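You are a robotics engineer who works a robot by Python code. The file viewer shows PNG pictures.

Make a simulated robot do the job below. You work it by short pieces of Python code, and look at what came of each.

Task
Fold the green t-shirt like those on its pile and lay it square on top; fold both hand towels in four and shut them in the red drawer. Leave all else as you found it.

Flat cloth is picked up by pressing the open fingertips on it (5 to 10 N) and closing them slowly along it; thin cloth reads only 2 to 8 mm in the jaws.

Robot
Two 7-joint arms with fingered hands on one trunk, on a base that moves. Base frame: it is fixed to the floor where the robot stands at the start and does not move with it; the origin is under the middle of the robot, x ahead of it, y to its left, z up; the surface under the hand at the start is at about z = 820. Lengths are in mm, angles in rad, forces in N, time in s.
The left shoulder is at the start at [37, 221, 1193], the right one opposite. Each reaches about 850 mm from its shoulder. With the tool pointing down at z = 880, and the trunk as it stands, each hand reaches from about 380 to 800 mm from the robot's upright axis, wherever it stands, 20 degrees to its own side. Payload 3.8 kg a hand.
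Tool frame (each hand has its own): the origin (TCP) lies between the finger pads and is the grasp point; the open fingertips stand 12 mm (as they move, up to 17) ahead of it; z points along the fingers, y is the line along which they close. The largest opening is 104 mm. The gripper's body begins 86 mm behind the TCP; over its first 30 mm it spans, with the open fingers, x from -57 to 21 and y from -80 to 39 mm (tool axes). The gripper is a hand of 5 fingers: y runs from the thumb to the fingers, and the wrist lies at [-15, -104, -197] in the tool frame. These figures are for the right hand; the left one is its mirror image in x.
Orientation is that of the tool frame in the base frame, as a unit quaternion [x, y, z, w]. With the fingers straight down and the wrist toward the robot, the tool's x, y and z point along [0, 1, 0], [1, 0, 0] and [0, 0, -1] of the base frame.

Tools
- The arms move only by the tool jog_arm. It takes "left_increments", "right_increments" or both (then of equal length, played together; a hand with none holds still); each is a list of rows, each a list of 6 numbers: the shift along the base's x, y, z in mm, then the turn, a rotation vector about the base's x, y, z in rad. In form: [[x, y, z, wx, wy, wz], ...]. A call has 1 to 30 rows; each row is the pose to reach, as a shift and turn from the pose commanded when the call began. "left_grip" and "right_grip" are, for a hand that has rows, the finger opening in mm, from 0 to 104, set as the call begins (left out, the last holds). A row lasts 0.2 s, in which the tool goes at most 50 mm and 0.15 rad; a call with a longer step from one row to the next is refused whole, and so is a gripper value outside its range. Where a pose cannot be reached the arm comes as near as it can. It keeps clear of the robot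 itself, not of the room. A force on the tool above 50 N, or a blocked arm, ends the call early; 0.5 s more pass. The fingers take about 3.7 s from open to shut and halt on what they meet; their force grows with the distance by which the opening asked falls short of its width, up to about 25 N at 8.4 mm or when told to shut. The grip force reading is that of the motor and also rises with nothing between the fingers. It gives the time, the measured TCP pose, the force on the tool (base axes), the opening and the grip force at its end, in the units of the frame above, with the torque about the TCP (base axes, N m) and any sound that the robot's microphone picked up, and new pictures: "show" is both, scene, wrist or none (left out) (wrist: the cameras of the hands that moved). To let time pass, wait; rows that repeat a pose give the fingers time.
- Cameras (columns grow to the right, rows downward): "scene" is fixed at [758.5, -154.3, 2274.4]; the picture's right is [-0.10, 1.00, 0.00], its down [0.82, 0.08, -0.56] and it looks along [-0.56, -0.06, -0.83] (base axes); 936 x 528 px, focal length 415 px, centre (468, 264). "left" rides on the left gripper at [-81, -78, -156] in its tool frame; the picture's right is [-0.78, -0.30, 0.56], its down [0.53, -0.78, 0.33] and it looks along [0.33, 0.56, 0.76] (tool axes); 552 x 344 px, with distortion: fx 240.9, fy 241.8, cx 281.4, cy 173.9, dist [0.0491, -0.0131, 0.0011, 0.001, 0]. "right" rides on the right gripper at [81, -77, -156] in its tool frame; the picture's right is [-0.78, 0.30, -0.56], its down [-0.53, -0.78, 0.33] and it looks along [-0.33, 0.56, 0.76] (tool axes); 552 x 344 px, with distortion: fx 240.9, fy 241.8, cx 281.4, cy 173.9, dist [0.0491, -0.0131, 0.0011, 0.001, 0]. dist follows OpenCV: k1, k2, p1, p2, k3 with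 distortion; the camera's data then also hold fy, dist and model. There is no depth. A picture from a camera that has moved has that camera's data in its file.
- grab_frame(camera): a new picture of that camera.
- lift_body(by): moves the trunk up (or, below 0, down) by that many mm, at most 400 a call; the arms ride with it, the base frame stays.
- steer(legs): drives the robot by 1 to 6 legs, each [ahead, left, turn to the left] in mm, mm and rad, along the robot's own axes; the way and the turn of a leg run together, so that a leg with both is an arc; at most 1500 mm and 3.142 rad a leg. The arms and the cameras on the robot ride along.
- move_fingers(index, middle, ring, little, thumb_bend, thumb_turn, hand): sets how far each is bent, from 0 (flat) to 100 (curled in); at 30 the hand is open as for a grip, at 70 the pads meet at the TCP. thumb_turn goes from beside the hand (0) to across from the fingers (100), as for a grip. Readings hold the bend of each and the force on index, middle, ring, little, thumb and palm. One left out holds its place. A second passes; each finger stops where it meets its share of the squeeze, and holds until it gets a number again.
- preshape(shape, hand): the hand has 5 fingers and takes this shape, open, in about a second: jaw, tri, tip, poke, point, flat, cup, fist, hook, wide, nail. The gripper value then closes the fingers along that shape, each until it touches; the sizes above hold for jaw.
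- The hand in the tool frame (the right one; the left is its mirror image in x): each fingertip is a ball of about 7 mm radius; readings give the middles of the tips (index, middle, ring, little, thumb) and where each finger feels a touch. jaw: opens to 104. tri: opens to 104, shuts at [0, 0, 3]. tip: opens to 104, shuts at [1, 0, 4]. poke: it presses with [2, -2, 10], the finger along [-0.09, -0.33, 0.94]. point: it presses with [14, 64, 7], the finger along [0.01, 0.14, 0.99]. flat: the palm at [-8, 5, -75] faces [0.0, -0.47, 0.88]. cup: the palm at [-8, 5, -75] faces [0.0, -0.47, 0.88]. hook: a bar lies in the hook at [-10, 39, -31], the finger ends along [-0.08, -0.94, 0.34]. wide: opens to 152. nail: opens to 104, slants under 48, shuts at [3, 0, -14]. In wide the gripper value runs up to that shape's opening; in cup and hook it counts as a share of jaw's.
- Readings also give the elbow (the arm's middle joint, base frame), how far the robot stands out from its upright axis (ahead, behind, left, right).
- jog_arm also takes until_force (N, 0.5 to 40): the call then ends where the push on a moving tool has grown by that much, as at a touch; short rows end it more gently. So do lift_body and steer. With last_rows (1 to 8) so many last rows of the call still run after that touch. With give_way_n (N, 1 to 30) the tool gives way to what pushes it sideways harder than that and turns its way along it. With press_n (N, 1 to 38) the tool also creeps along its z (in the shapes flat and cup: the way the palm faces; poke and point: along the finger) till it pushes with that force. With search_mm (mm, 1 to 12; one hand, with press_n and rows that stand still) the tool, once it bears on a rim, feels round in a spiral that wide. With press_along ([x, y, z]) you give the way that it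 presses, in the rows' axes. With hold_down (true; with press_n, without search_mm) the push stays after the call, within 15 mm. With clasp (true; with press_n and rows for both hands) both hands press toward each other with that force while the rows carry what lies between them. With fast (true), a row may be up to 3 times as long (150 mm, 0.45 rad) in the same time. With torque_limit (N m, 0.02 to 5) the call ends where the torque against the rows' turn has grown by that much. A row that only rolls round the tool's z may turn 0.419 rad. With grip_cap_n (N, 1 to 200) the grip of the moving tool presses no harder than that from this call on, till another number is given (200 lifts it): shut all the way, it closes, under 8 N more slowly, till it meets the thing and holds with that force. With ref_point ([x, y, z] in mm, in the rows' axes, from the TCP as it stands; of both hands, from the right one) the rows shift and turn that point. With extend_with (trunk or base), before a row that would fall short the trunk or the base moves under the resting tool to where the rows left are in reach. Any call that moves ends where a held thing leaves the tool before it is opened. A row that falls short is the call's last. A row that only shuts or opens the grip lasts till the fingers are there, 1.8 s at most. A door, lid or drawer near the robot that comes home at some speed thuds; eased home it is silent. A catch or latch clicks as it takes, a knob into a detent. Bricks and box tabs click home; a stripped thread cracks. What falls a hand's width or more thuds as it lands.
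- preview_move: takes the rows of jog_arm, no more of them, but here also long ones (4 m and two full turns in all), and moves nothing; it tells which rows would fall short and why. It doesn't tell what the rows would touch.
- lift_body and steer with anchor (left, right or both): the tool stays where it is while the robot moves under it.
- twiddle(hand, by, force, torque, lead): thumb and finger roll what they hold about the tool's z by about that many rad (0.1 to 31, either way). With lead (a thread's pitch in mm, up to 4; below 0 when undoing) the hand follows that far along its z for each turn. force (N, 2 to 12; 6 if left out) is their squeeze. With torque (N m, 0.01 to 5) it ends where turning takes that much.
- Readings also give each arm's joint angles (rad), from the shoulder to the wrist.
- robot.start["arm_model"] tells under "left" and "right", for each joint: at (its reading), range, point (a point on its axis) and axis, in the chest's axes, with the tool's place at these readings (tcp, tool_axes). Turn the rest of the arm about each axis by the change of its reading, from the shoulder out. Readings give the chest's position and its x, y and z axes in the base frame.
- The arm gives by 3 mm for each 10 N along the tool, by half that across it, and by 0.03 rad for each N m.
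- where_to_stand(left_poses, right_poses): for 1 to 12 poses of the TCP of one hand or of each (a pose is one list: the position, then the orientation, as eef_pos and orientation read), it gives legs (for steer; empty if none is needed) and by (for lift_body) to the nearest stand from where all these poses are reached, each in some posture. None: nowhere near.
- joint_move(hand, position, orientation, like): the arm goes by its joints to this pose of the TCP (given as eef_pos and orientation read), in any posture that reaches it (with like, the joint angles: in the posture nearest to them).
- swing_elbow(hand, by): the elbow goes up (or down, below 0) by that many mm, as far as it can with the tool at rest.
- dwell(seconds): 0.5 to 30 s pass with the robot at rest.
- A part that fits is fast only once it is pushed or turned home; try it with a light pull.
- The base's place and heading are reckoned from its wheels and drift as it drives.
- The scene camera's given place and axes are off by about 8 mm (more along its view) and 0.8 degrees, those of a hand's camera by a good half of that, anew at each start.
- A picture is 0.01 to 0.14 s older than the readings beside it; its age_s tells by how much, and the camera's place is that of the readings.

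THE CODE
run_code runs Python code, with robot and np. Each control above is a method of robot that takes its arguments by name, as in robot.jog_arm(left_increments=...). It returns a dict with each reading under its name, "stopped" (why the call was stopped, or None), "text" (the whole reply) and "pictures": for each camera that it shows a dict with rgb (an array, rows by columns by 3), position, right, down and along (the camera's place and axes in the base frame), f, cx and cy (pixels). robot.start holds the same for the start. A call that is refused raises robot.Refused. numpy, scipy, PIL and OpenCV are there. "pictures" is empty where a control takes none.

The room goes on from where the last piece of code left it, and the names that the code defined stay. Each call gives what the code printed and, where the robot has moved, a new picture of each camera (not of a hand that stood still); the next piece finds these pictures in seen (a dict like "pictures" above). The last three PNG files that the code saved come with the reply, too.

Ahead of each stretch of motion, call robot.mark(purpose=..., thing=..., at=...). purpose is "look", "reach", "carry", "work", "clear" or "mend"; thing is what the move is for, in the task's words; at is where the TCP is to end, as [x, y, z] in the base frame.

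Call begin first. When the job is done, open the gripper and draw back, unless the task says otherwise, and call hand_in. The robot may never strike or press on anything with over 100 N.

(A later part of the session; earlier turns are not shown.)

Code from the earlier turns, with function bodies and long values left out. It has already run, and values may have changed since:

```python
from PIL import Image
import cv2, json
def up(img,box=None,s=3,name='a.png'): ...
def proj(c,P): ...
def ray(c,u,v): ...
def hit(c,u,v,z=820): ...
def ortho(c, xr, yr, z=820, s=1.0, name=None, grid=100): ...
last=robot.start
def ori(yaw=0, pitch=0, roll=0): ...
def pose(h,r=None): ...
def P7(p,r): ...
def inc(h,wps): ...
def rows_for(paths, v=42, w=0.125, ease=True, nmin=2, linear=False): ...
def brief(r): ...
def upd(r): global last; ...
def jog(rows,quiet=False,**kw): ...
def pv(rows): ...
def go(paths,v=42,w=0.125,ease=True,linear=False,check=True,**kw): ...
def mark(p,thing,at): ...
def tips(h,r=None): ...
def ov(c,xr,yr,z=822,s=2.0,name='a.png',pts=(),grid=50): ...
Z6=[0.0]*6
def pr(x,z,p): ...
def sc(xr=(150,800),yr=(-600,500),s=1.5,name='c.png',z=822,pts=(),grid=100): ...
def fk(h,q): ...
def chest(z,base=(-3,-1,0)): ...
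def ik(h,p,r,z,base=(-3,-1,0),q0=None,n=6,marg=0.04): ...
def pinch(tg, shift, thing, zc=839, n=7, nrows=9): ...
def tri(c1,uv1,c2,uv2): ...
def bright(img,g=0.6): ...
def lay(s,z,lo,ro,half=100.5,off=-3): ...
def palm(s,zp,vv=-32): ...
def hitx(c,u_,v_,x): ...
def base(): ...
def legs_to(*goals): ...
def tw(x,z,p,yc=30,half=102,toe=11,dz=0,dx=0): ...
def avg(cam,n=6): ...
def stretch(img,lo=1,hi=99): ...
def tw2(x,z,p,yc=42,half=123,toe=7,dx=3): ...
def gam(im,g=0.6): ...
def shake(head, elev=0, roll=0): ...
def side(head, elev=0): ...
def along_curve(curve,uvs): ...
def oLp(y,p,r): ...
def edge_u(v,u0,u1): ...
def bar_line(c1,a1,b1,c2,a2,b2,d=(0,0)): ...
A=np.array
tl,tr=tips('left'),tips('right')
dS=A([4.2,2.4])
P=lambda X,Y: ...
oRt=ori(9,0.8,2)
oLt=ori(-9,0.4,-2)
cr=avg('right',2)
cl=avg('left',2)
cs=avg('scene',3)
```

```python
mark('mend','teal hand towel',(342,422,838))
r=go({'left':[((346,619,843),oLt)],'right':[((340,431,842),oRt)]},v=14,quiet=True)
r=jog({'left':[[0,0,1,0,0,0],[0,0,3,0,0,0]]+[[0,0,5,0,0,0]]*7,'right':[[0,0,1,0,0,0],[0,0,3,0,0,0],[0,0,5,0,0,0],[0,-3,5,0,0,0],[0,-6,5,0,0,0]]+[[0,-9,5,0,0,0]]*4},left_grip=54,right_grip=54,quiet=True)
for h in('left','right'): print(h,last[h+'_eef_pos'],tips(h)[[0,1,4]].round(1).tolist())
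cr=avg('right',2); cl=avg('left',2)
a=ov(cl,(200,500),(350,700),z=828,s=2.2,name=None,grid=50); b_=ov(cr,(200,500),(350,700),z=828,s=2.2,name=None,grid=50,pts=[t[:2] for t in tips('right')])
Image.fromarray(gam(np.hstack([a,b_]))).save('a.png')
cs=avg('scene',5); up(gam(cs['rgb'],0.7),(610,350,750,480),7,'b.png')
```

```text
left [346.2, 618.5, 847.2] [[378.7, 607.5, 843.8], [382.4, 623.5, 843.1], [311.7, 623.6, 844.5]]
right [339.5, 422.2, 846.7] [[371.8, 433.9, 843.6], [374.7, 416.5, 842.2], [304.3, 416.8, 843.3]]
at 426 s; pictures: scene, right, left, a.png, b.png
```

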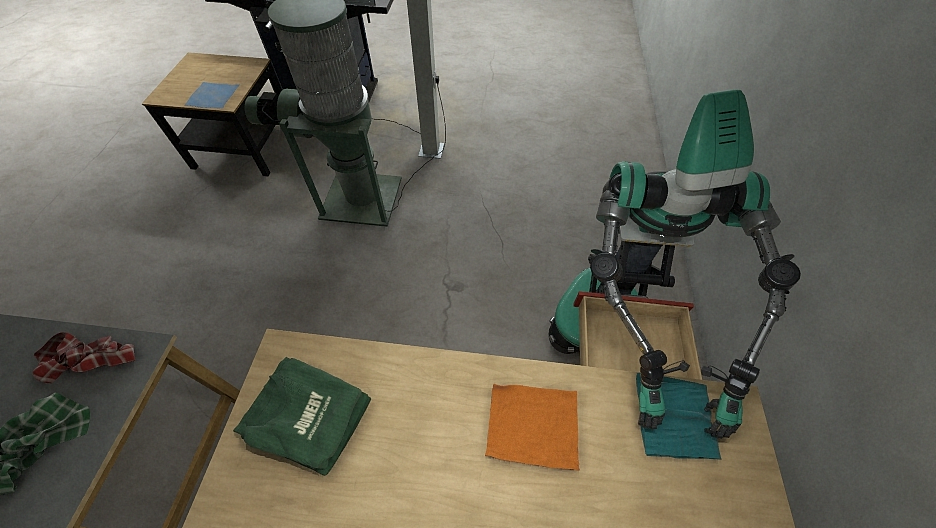

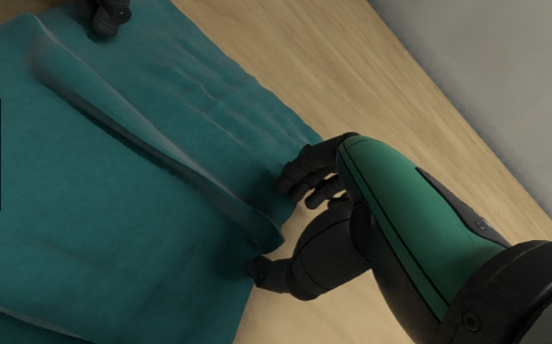

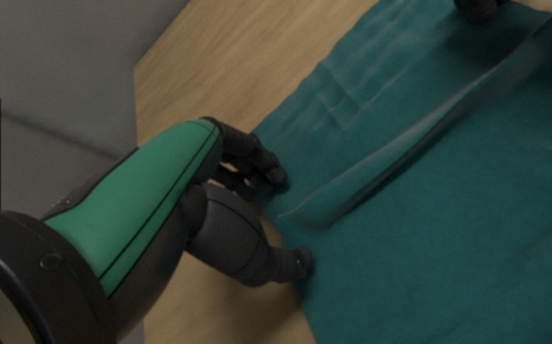

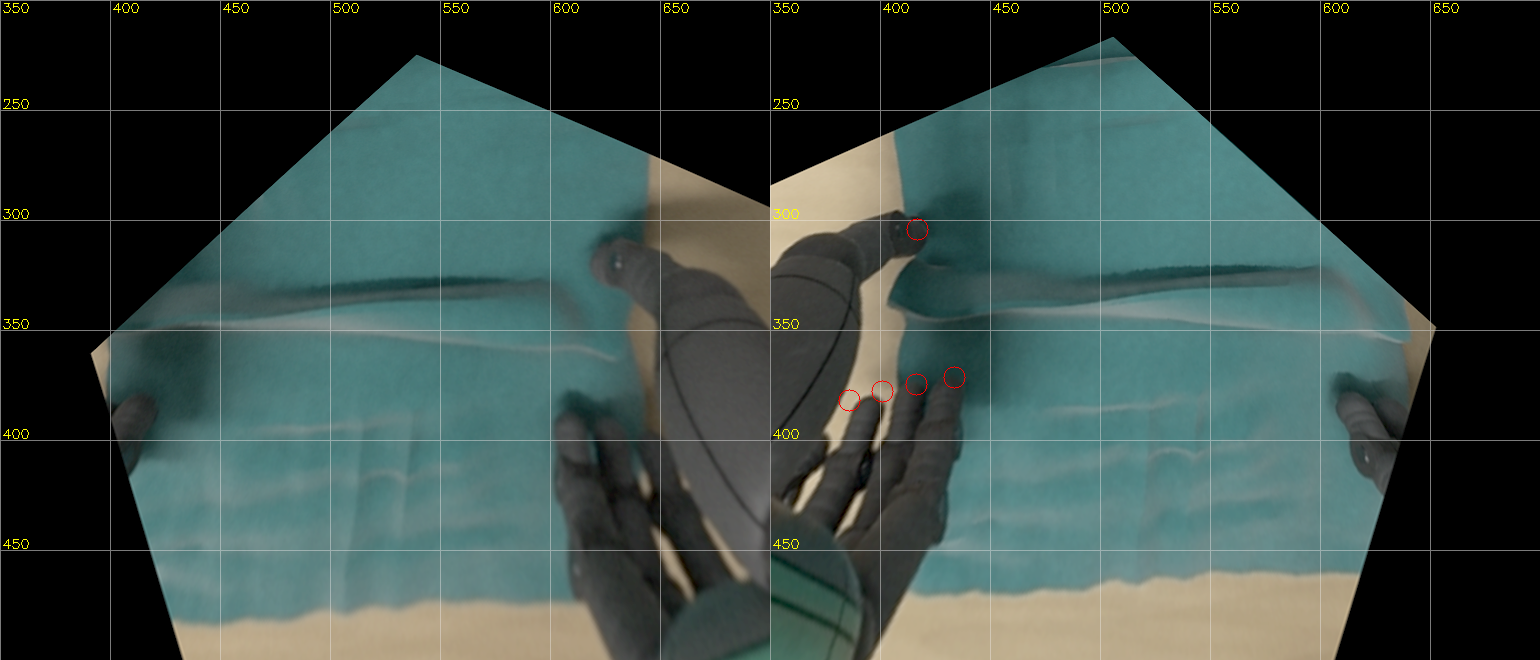

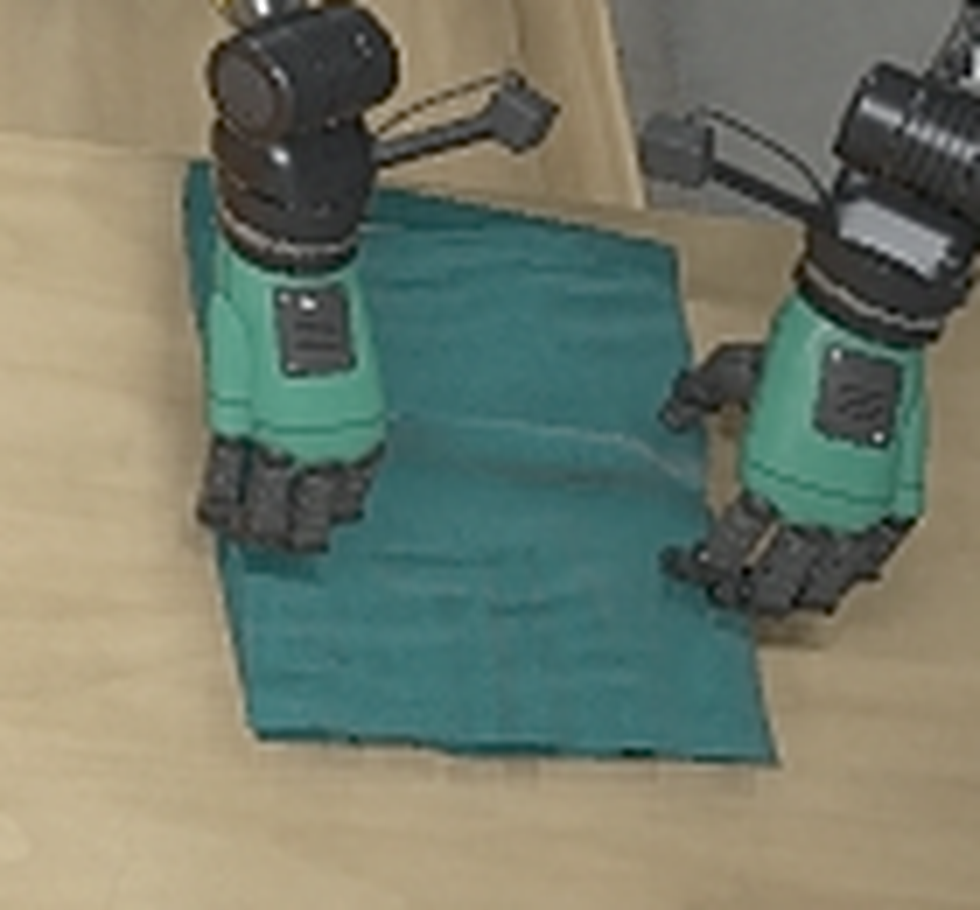

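```python
print(pose('left'), pose('right'), base())
print(tips('left')); print(tips('right'))
```

```text
(array([346.2, 618.5, 847.2]), Rotation.from_matrix(array([[ 0.15239535,  0.9883022 ,  0.0058669 ],
                            [ 0.9877623 , -0.1521074 , -0.03448152],
                            [-0.03318576,  0.01104992, -0.99938812]]))) (array([339.5, 422.2, 846.7]), Rotation.from_matrix(array([[-0.15666092,  0.9876432 ,  0.00427374],
                            [ 0.98704268,  0.1564107 ,  0.0358113 ],
                            [ 0.03470033,  0.00982859, -0.99934943]]))) [-3.646e+02  5.186e+02 -1.300e-02]
[[378.74418889 607.49182234 843.76841234]
 [382.43002196 623.50514703 843.13748695]
 [385.27582694 640.87090667 845.75698809]
 [389.83374006 654.96857071 858.40535939]
 [311.70650758 623.63046467 844.51908361]]
[[371.79675877 433.92061562 843.55571269]
 [374.67141301 416.49066924 842.24295514]
 [378.1498848  401.29036958 846.51625881]
 [382.25974061 386.15703024 857.49902375]
 [304.33748456 416.84149827 843.25558898]]
at 426 s; pictures: none, as the robot has not moved
```

```python
c=avg('scene',6)
T=[*tips('left')[[0,1,2,4]],*tips('right')[[0,1,2,4]]]
ov(c,(130,620),(300,760),822,2.0,'a.png',pts=[(p[0]-7,p[1]-13) for p in T])
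cl=avg('left',3); cr=avg('right',3)
Image.fromarray(np.vstack([cv2.resize(gam(cl['rgb'],0.7),None,fx=1.8,fy=1.8),cv2.resize(gam(cr['rgb'],0.7),None,fx=1.8,fy=1.8)]).astype(np.uint8)).save('b.png')
Image.fromarray(cv2.resize(c['rgb'].astype(np.uint8),None,fx=1.6,fy=1.6,interpolation=cv2.INTER_CUBIC)).save('c.png')
```

```text
at 426 s; pictures: a.png, b.png, c.png
```

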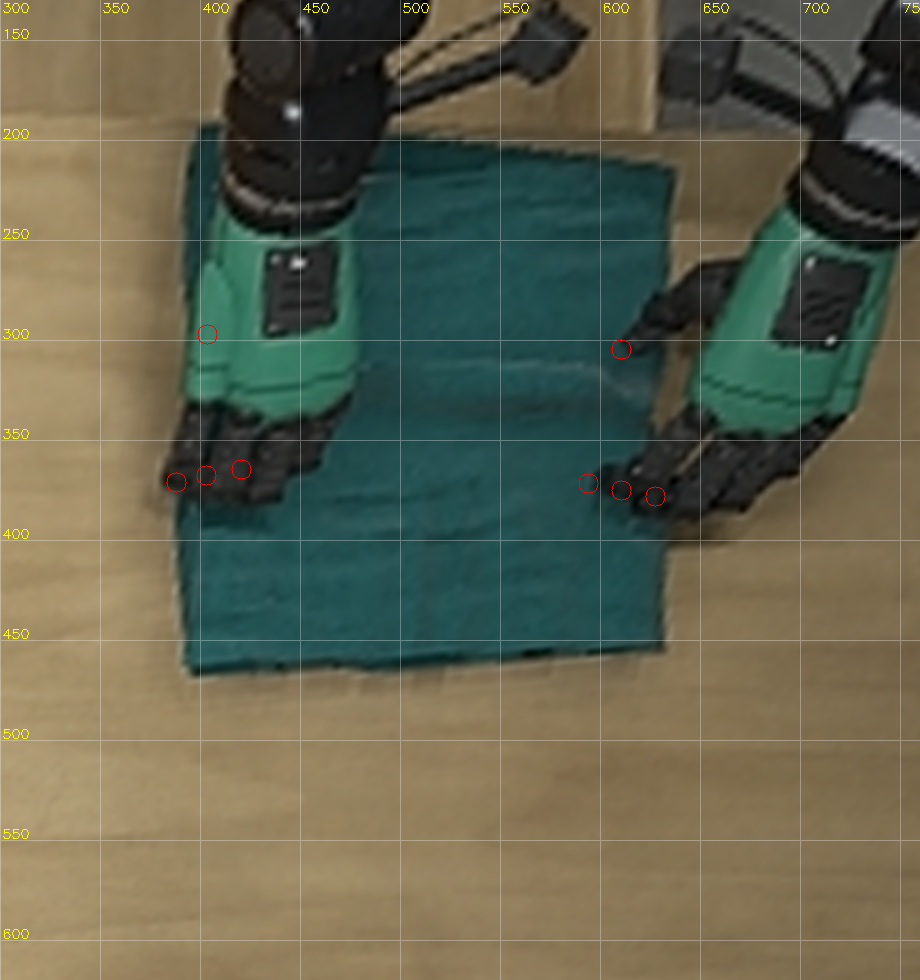

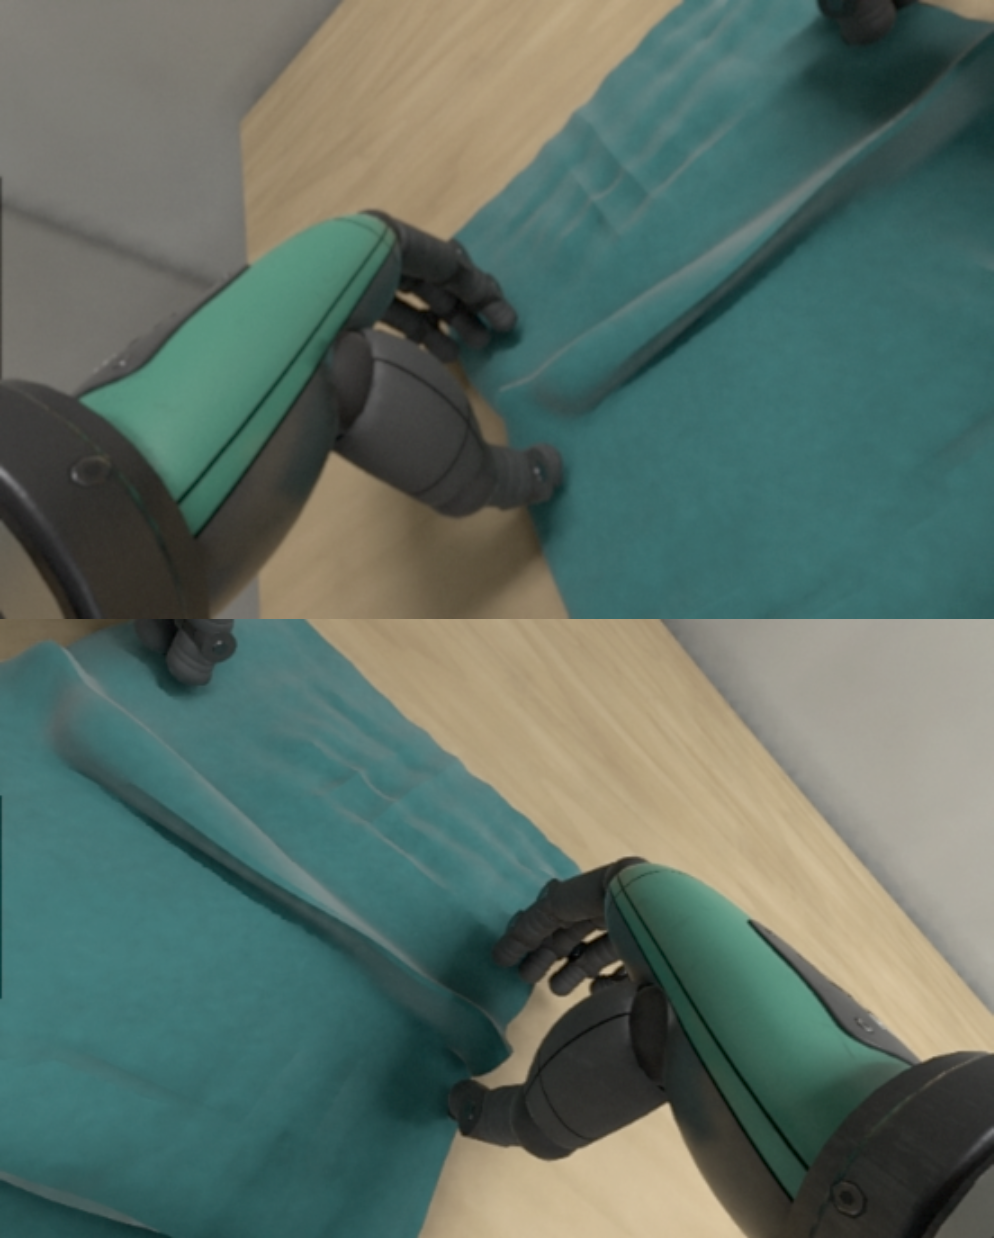

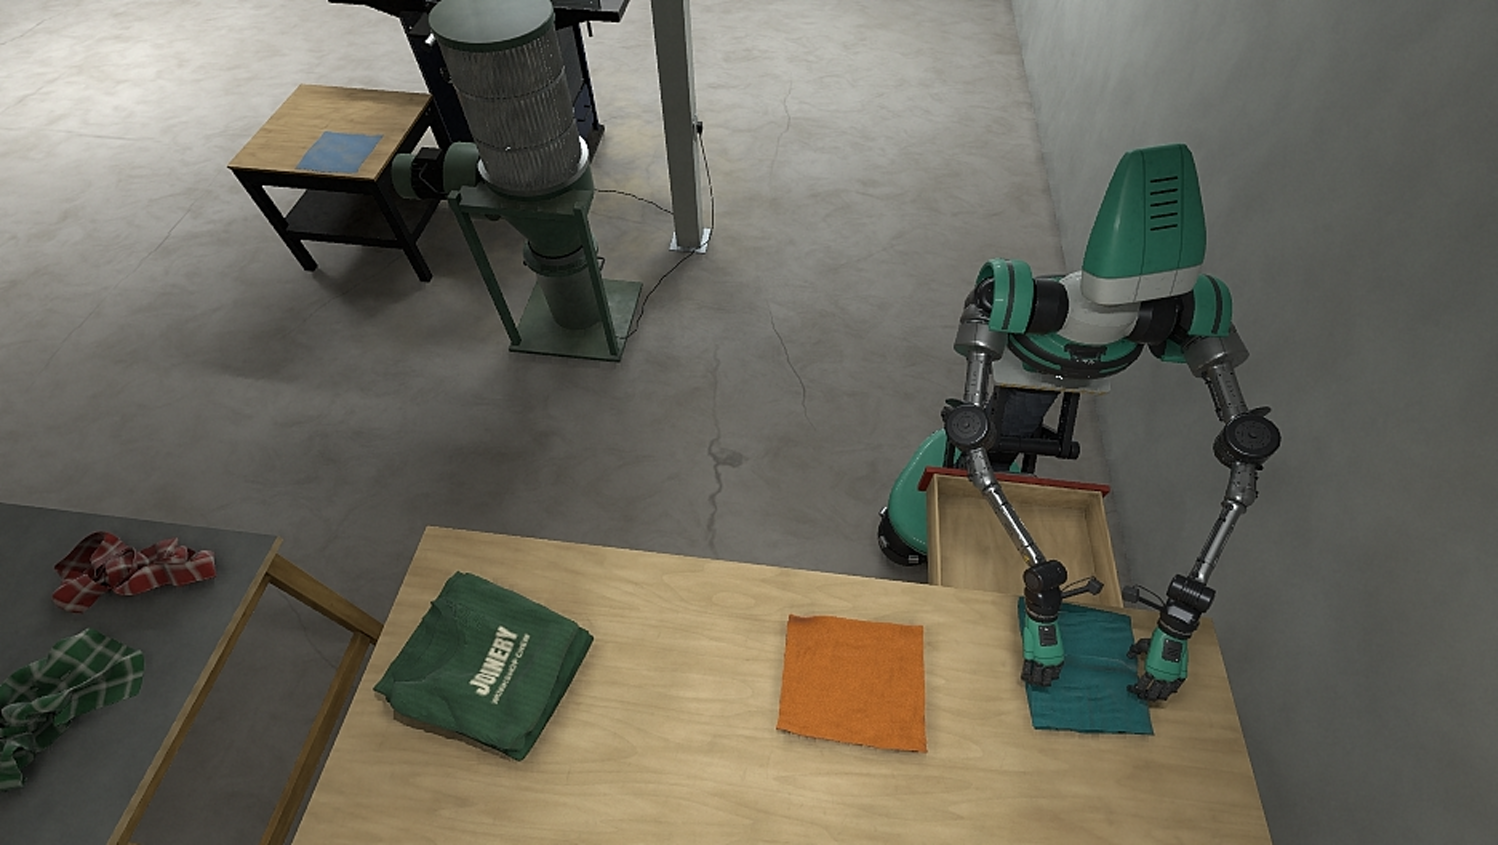

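```python
r=pinch({'left':((345,618,840),oLt),'right':((340,425,840),oRt)},{'left':(0,0),'right':(0,0)},'teal hand towel',n=9,nrows=12)
print(tips('left')); print(tips('right'))
c=avg('scene',6)
ov(c,(130,620),(300,760),822,2.0,'a.png')
cl=avg('left',3); cr=avg('right',3)
Image.fromarray(np.vstack([cv2.resize(gam(cl['rgb'],0.7),None,fx=1.8,fy=1.8),cv2.resize(gam(cr['rgb'],0.7),None,fx=1.8,fy=1.8)]).astype(np.uint8)).save('b.png')
```

```text
left touch [344.8, 618.3, 836.4] [0.5, 0.6, 7.3]
right touch [340.2, 425.0, 834.8] [0.2, -1.3, 8.6]
t=433.6 stopped=None base=[-364.6, 518.5, -0.013] chest=[-372.1, 518.1, 1199.5]
 left: p=[345.0, 616.0, 837.3] q=[0.76, 0.65, -0.011, 0.016] F=[1.8, -1.9, 8.2] w=0.0 gf=24.9 ff=[0.0, 0.0, 0.0, 0.0, 0.0, 0.1] j=[1.499, 0.229, -1.888, 0.71, 1.435, -0.607, 0.541] el=[-42.0, 775.0, 1140.1]
 right: p=[340.0, 425.6, 835.1] q=[0.649, 0.76, 0.021, -0.005] F=[-0.9, -0.1, 9.4] w=0.0 gf=24.4 ff=[0.1, 0.0, 0.0, 0.0, 0.0, 0.1] j=[1.199, 0.182, -1.091, 0.726, 0.777, -0.826, 0.4] el=[-65.9, 266.9, 1078.0]
 >> left joints allow a turn about the tool's z of: [0.175, -0.698]
 >> right joints allow a turn about the tool's z of: [0.698, -0.349]
 >> stops so far: 1
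[[348.1033468  607.74871236 832.9278734 ]
 [351.23839658 627.12821664 833.39292917]
 [348.58232553 642.63641863 835.98541016]
 [353.51465981 658.72397996 847.8934935 ]
 [328.2505165  618.70319917 833.8247278 ]]
[[340.62149516 433.11393982 831.69787534]
 [342.65827191 415.22702331 830.94970543]
 [344.29201385 398.54100376 834.54381712]
 [347.63011227 383.27244951 845.83311958]
 [324.16762647 425.26908804 830.57159568]]
at 434 s; pictures: scene, right, left, a.png, b.png
```

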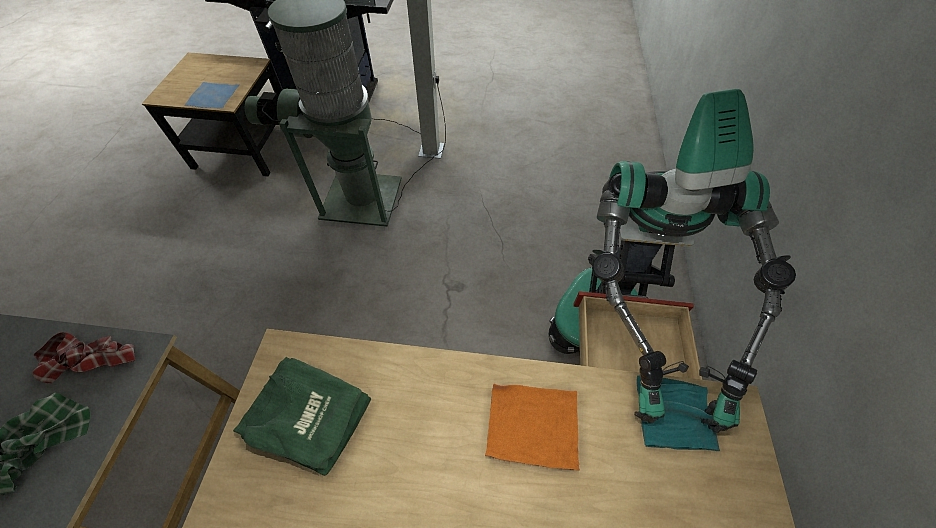

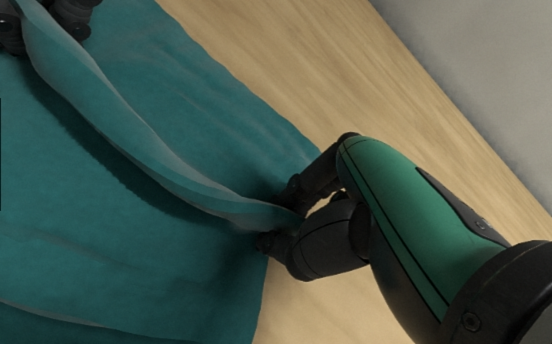

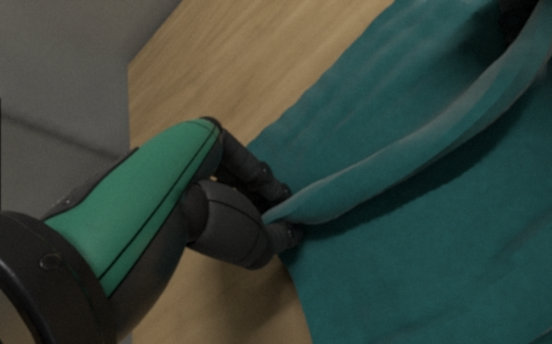

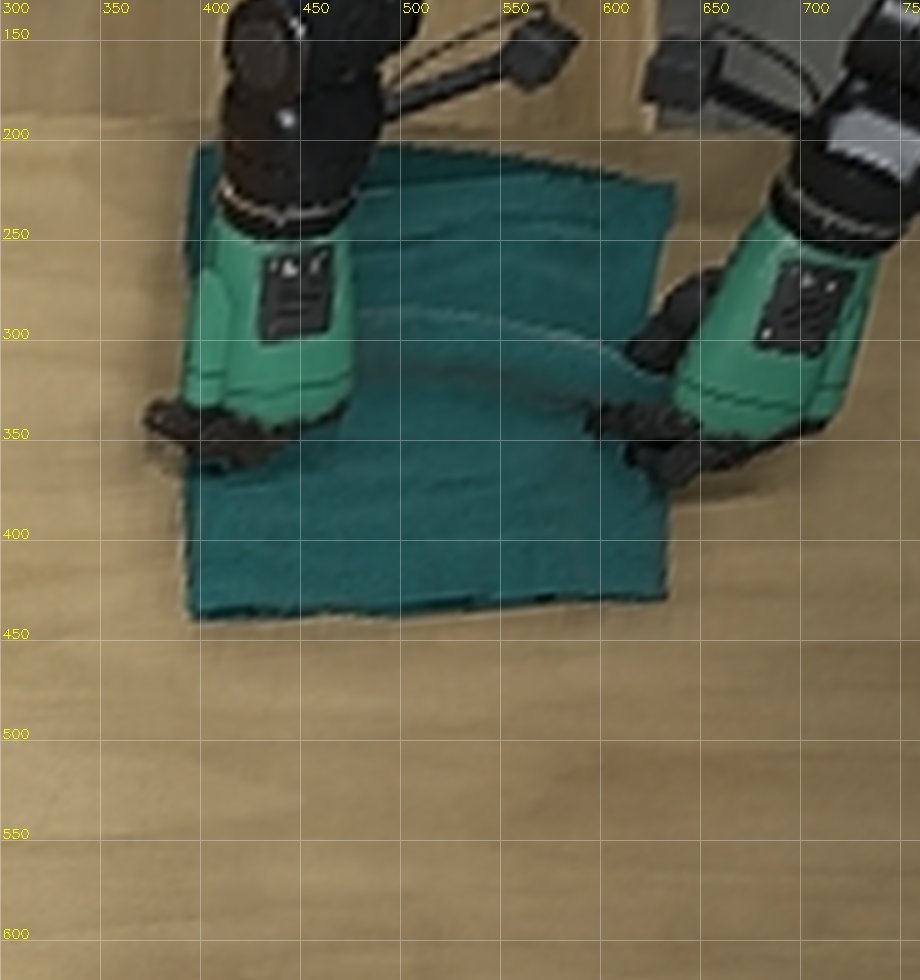

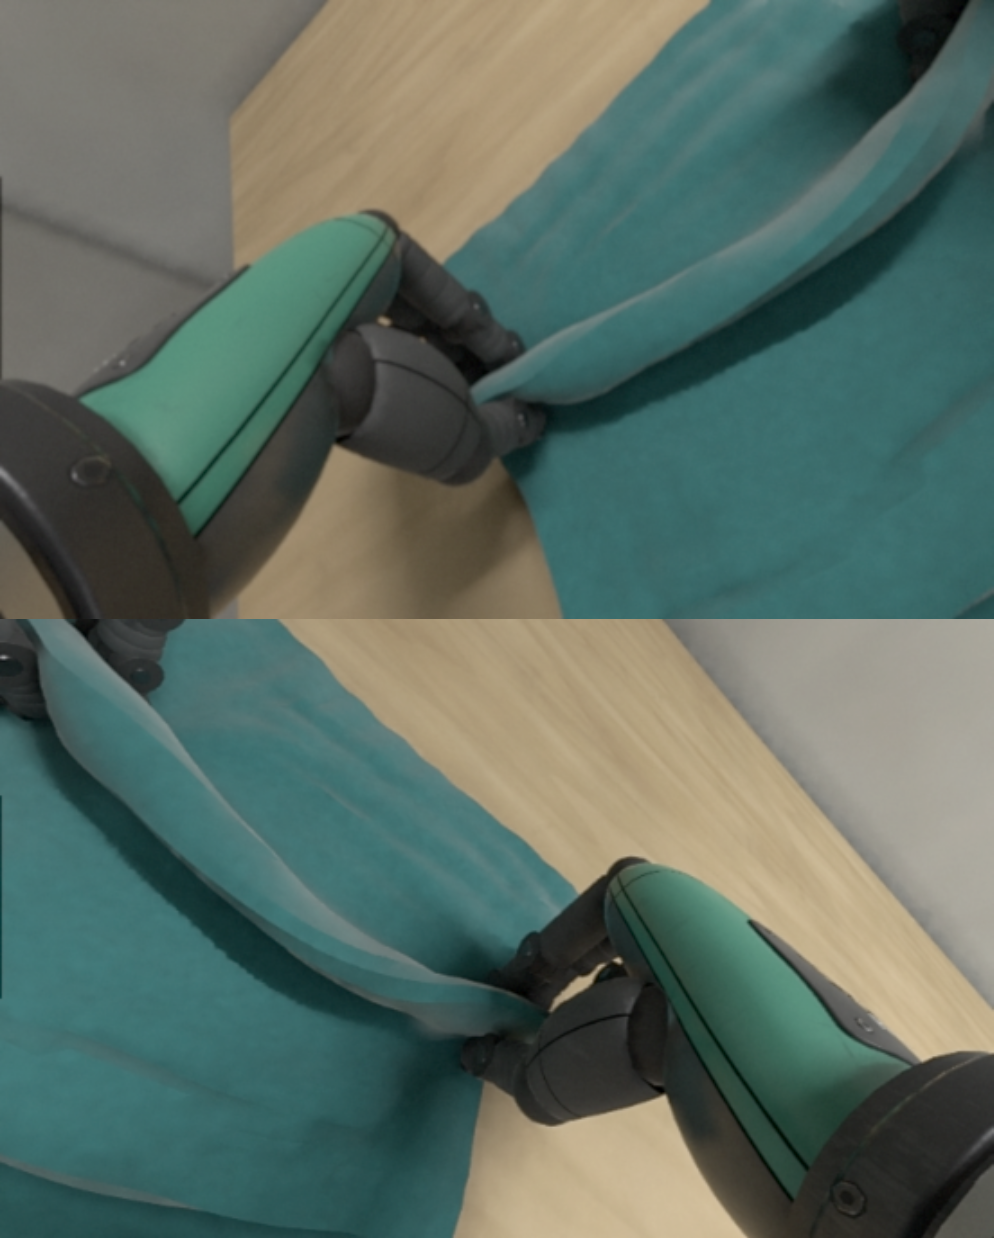

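```python
mark('work','teal hand towel',(342,617,884))
go({'left':[((342,618,884),oLt)],'right':[((339,425,882),oRt)]},v=12)
print(tips('left')); print(tips('right'))
c=avg('scene',6)
ov(c,(130,620),(300,760),822,2.0,'a.png')
cl=avg('left',3); cr=avg('right',3)
Image.fromarray(np.vstack([cv2.resize(gam(cl['rgb'],0.7),None,fx=1.8,fy=1.8),cv2.resize(gam(cr['rgb'],0.7),None,fx=1.8,fy=1.8)]).astype(np.uint8)).save('b.png')
```

```text
t=435.1 stopped=None base=[-364.6, 518.5, -0.013] chest=[-369.3, 518.4, 1199.5]
 left: p=[341.5, 619.9, 876.7] q=[0.762, 0.647, -0.012, 0.013] F=[-0.2, -1.2, -0.4] w=0.0 gf=25.4 ff=[0.0, 0.0, 0.0, 0.1, 0.0, 0.0] j=[1.585, 0.314, -1.874, 0.869, 1.396, -0.679, 0.599] el=[-41.9, 798.8, 1165.0]
 right: p=[339.6, 425.0, 875.9] q=[0.649, 0.76, 0.015, -0.011] F=[0.1, 1.4, 0.4] w=0.0 gf=25.0 ff=[0.0, 0.0, 0.0, 0.0, 0.1, 0.1] j=[1.236, 0.227, -1.065, 0.836, 0.785, -0.944, 0.417] el=[-62.8, 253.1, 1088.9]
 >> left joints allow a turn about the tool's z of: [0.524, -0.873]
 >> right joints allow a turn about the tool's z of: [0.873, -0.524]
 >> stops so far: 1
[[344.52023258 611.64080451 872.28481201]
 [348.32129084 632.32388697 872.64820732]
 [345.26880586 646.51391484 875.45274729]
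 [350.38057137 662.52618837 887.38660459]
 [324.7525258  622.73592199 873.32218203]]
[[340.16140928 432.50957577 872.47785281]
 [342.87122265 415.43461583 871.8512313 ]
 [343.8907422  397.94157797 875.3072704 ]
 [347.42432395 382.68912122 886.55877534]
 [323.69337765 424.65827511 871.64058812]]
at 435 s; pictures: scene, right, left, a.png, b.png
```

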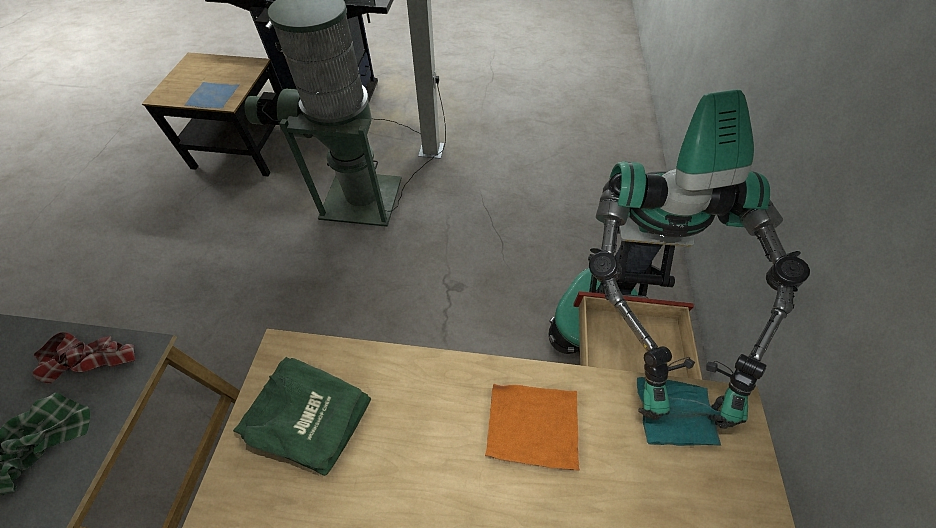

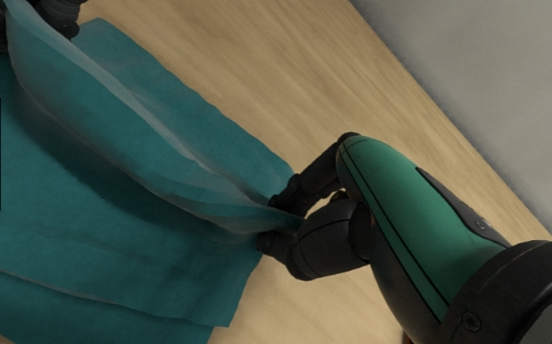

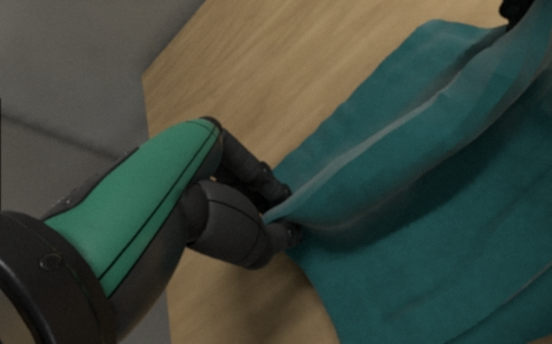

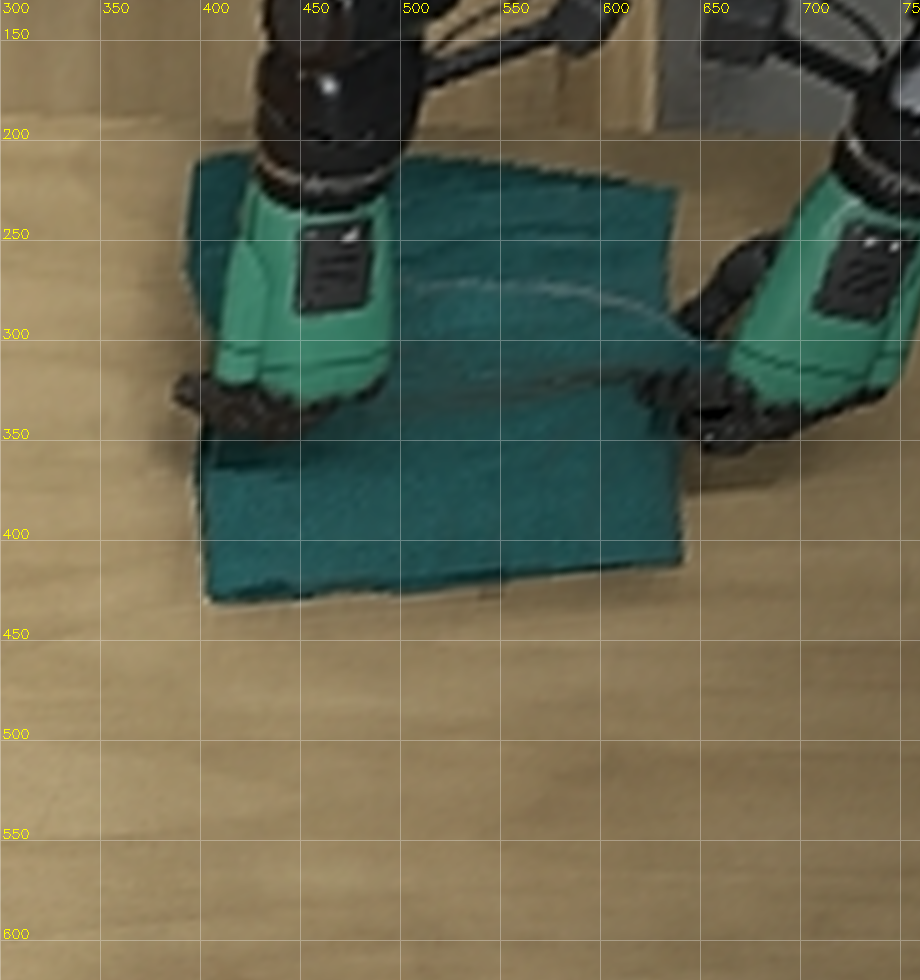

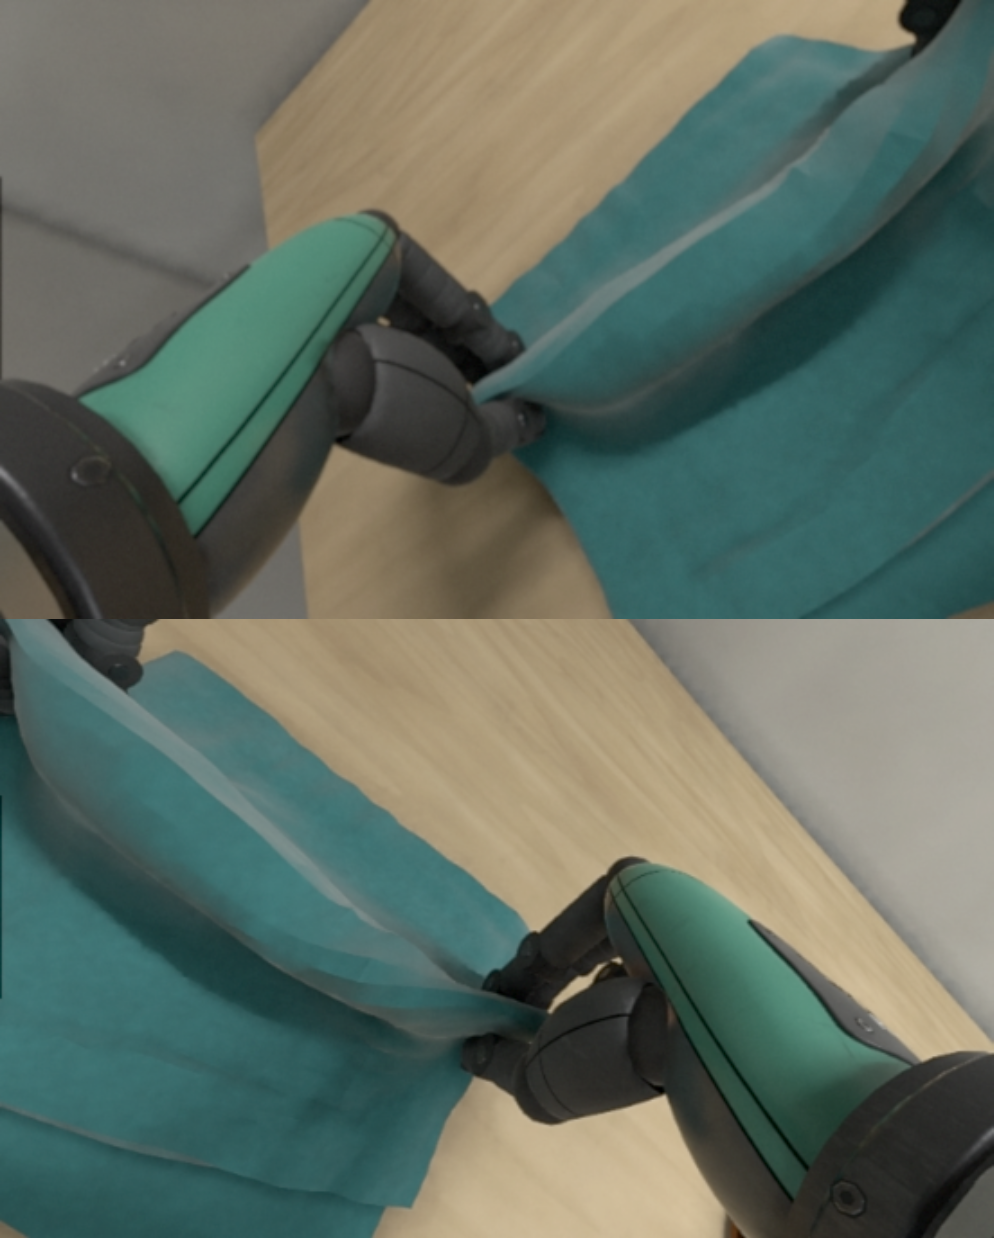

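```python
mark('work','teal hand towel',(335,619,985))
go({'left':[((335,619,985),oLt)],'right':[((332,424,984),oRt)]},v=18)
print(tips('left')); print(tips('right'))
c=avg('scene',6)
up(c['rgb'],(590,320,800,480),5,'a.png')
cl=avg('left',3); cr=avg('right',3)
Image.fromarray(np.vstack([cv2.resize(gam(cl['rgb'],0.7),None,fx=1.8,fy=1.8),cv2.resize(gam(cr['rgb'],0.7),None,fx=1.8,fy=1.8)]).astype(np.uint8)).save('b.png')
```

```text
t=437.3 stopped=None base=[-364.6, 518.5, -0.013] chest=[-369.3, 518.3, 1199.8]
 left: p=[335.2, 618.9, 985.1] q=[0.759, 0.651, -0.012, 0.013] F=[-0.2, -1.3, -0.5] w=0.0 gf=24.8 ff=[0.2, 0.1, 0.0, 0.0, 0.0, 0.0] j=[1.775, 0.398, -1.834, 1.037, 1.438, -0.857, 0.625] el=[-47.9, 822.9, 1220.0]
 right: p=[332.4, 423.7, 984.3] q=[0.65, 0.76, 0.016, -0.012] F=[0.1, 1.8, -0.1] w=0.0 gf=24.9 ff=[0.0, 0.1, 0.1, 0.0, 0.0, 0.0] j=[1.346, 0.295, -0.997, 1.021, 0.817, -1.178, 0.447] el=[-56.2, 233.0, 1122.9]
 >> left joints allow a turn about the tool's z of: [0.873, -1.047]
 >> right joints allow a turn about the tool's z of: [1.047, -0.873]
 >> stops so far: 1
[[338.30172366 610.67143047 980.6841248 ]
 [341.89625873 631.39140788 981.04724189]
 [338.70281645 645.55022021 983.85258675]
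 [343.65664145 661.61250276 995.78584686]
 [318.42446523 621.5687144  981.72518199]]
[[332.97191244 431.21825967 980.89872264]
 [335.65573813 414.14104148 980.22366817]
 [336.64965997 396.63688516 983.63051874]
 [340.16297851 381.34769615 994.83843078]
 [316.49181489 423.39423848 980.04369215]]
at 438 s; pictures: scene, right, left, a.png, b.png
```

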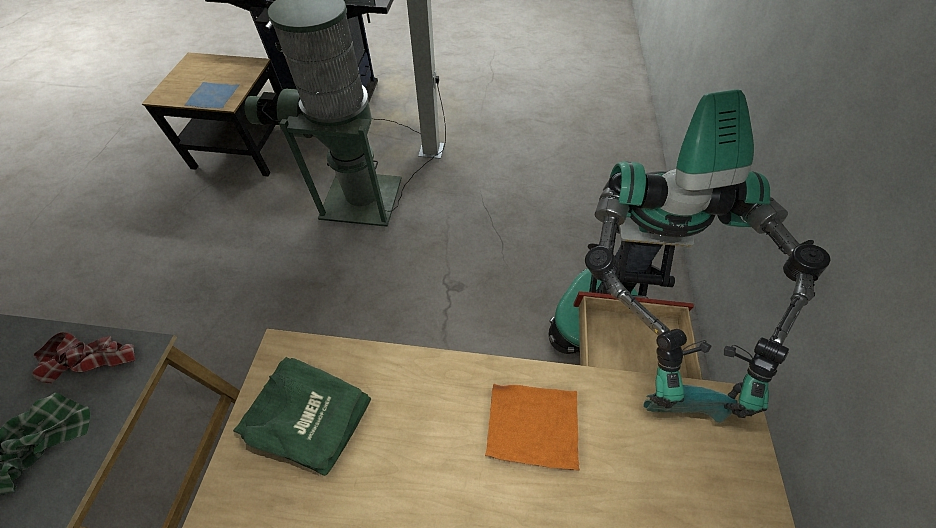

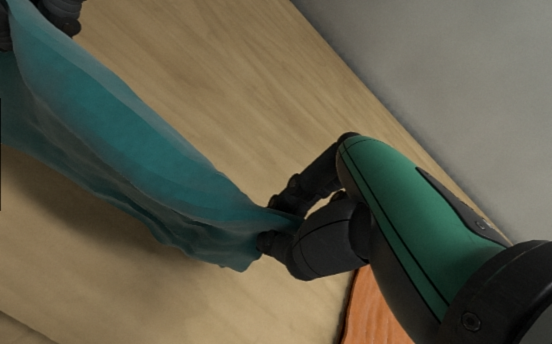

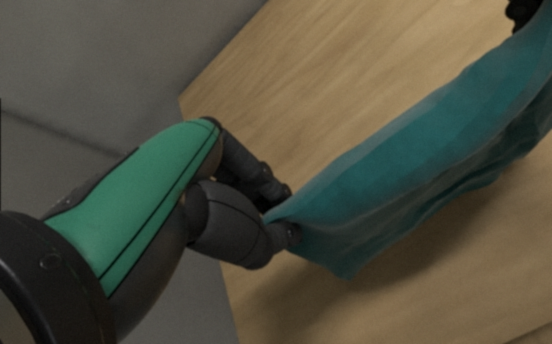

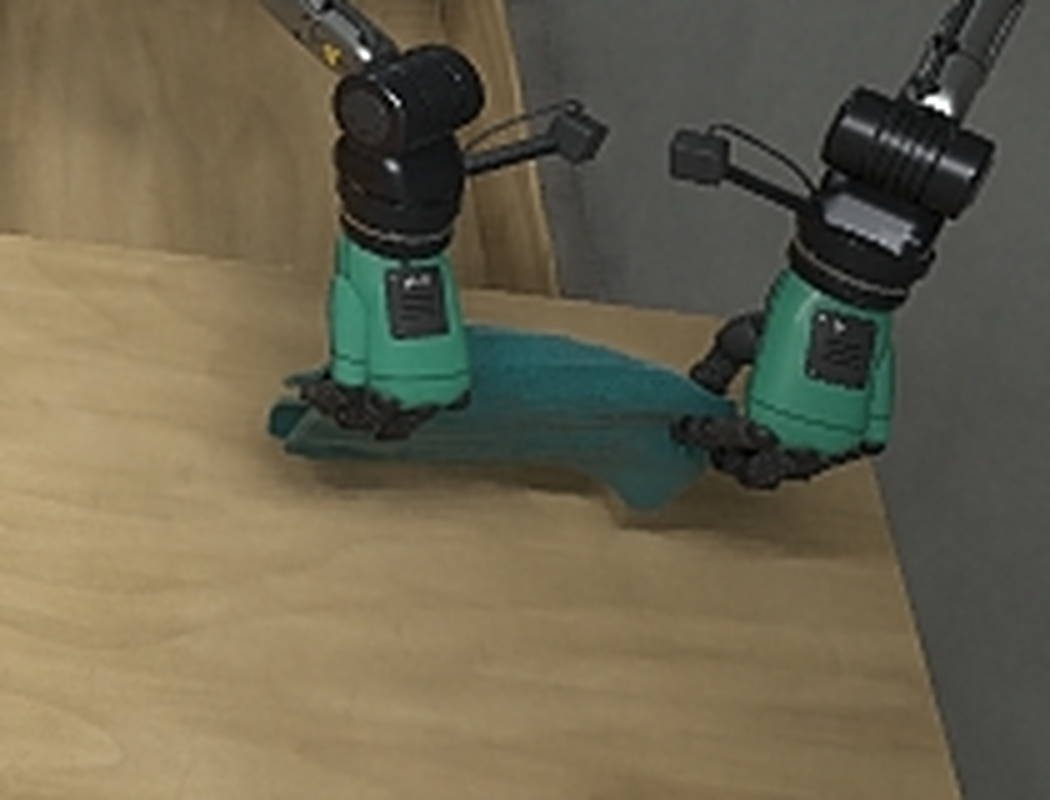

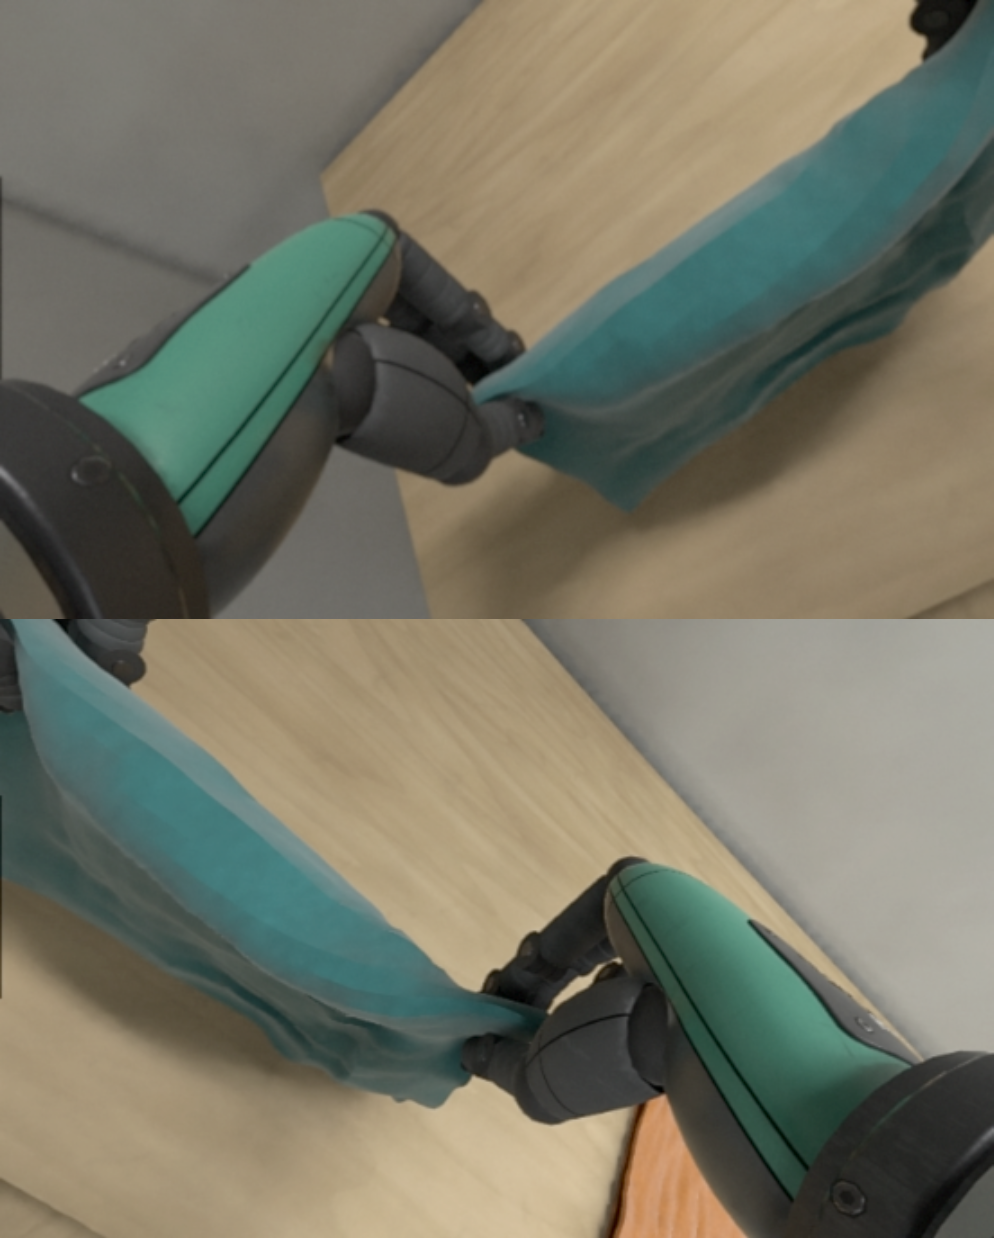

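```python
for x in (310,325,340):
    print(x,'L near corner',hitx(cl,349-4.1,283+5.3,x),'R corner',hitx(cr,243+5.8,271-0.4,x),'scene far fold corner',hitx(c,718+4.3,422+2.4,x+40))
```

```text
310 L near corner [310. 673. 754.] R corner [310. 398. 906.] scene far fold corner [350. 650. 842.]
325 L near corner [325. 700. 662.] R corner [325. 378. 853.] scene far fold corner [365. 620. 894.]
340 L near corner [340. 728. 569.] R corner [340. 359. 800.] scene far fold corner [380. 591. 947.]
at 438 s; pictures: none, as the robot has not moved
```

```python
mark('carry','teal hand towel',(-76,568,815))
r=upd(robot.steer(legs=legs_to((-500,468,-0.013)))); brief(r)
pl,_=pose('left'); pr,_=pose('right'); print(pl,pr)
yl,yr=568,373
P={'left':[((90,yl,965),oLt),((-35,yl,890),oLt),((-72,yl,818),oLt)],
   'right':[((87,yr,965),oRt),((-38,yr,890),oRt),((-76,yr,818),oRt)]}
rows=rows_for(P,v=26); pv(rows)
```

```text
t=440.3 stopped=None base=[-505.8, 468.3, -0.003] chest=[-506.7, 468.3, 1199.7]
 left: p=[197.8, 570.0, 984.7] q=[0.759, 0.651, -0.012, 0.013] F=[0.0, -1.2, -0.4] w=0.0 gf=25.2 ff=[0.0, 0.0, 0.0, 0.0, 0.0, 0.0] j=[1.775, 0.398, -1.834, 1.037, 1.438, -0.857, 0.625] el=[-186.1, 773.1, 1219.9]
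 right: p=[195.2, 374.8, 983.3] q=[0.649, 0.76, 0.015, -0.012] F=[0.3, 1.5, 0.2] w=0.0 gf=25.0 ff=[0.1, 0.1, 0.0, 0.1, 0.0, 0.1] j=[1.346, 0.295, -0.997, 1.021, 0.817, -1.178, 0.447] el=[-192.8, 182.9, 1122.0]
 >> stops so far: 1
[197.8 570.  984.7] [195.2 374.8 983.3]
15 rows: every row is in reach
at 440 s; pictures: scene, right, left
```

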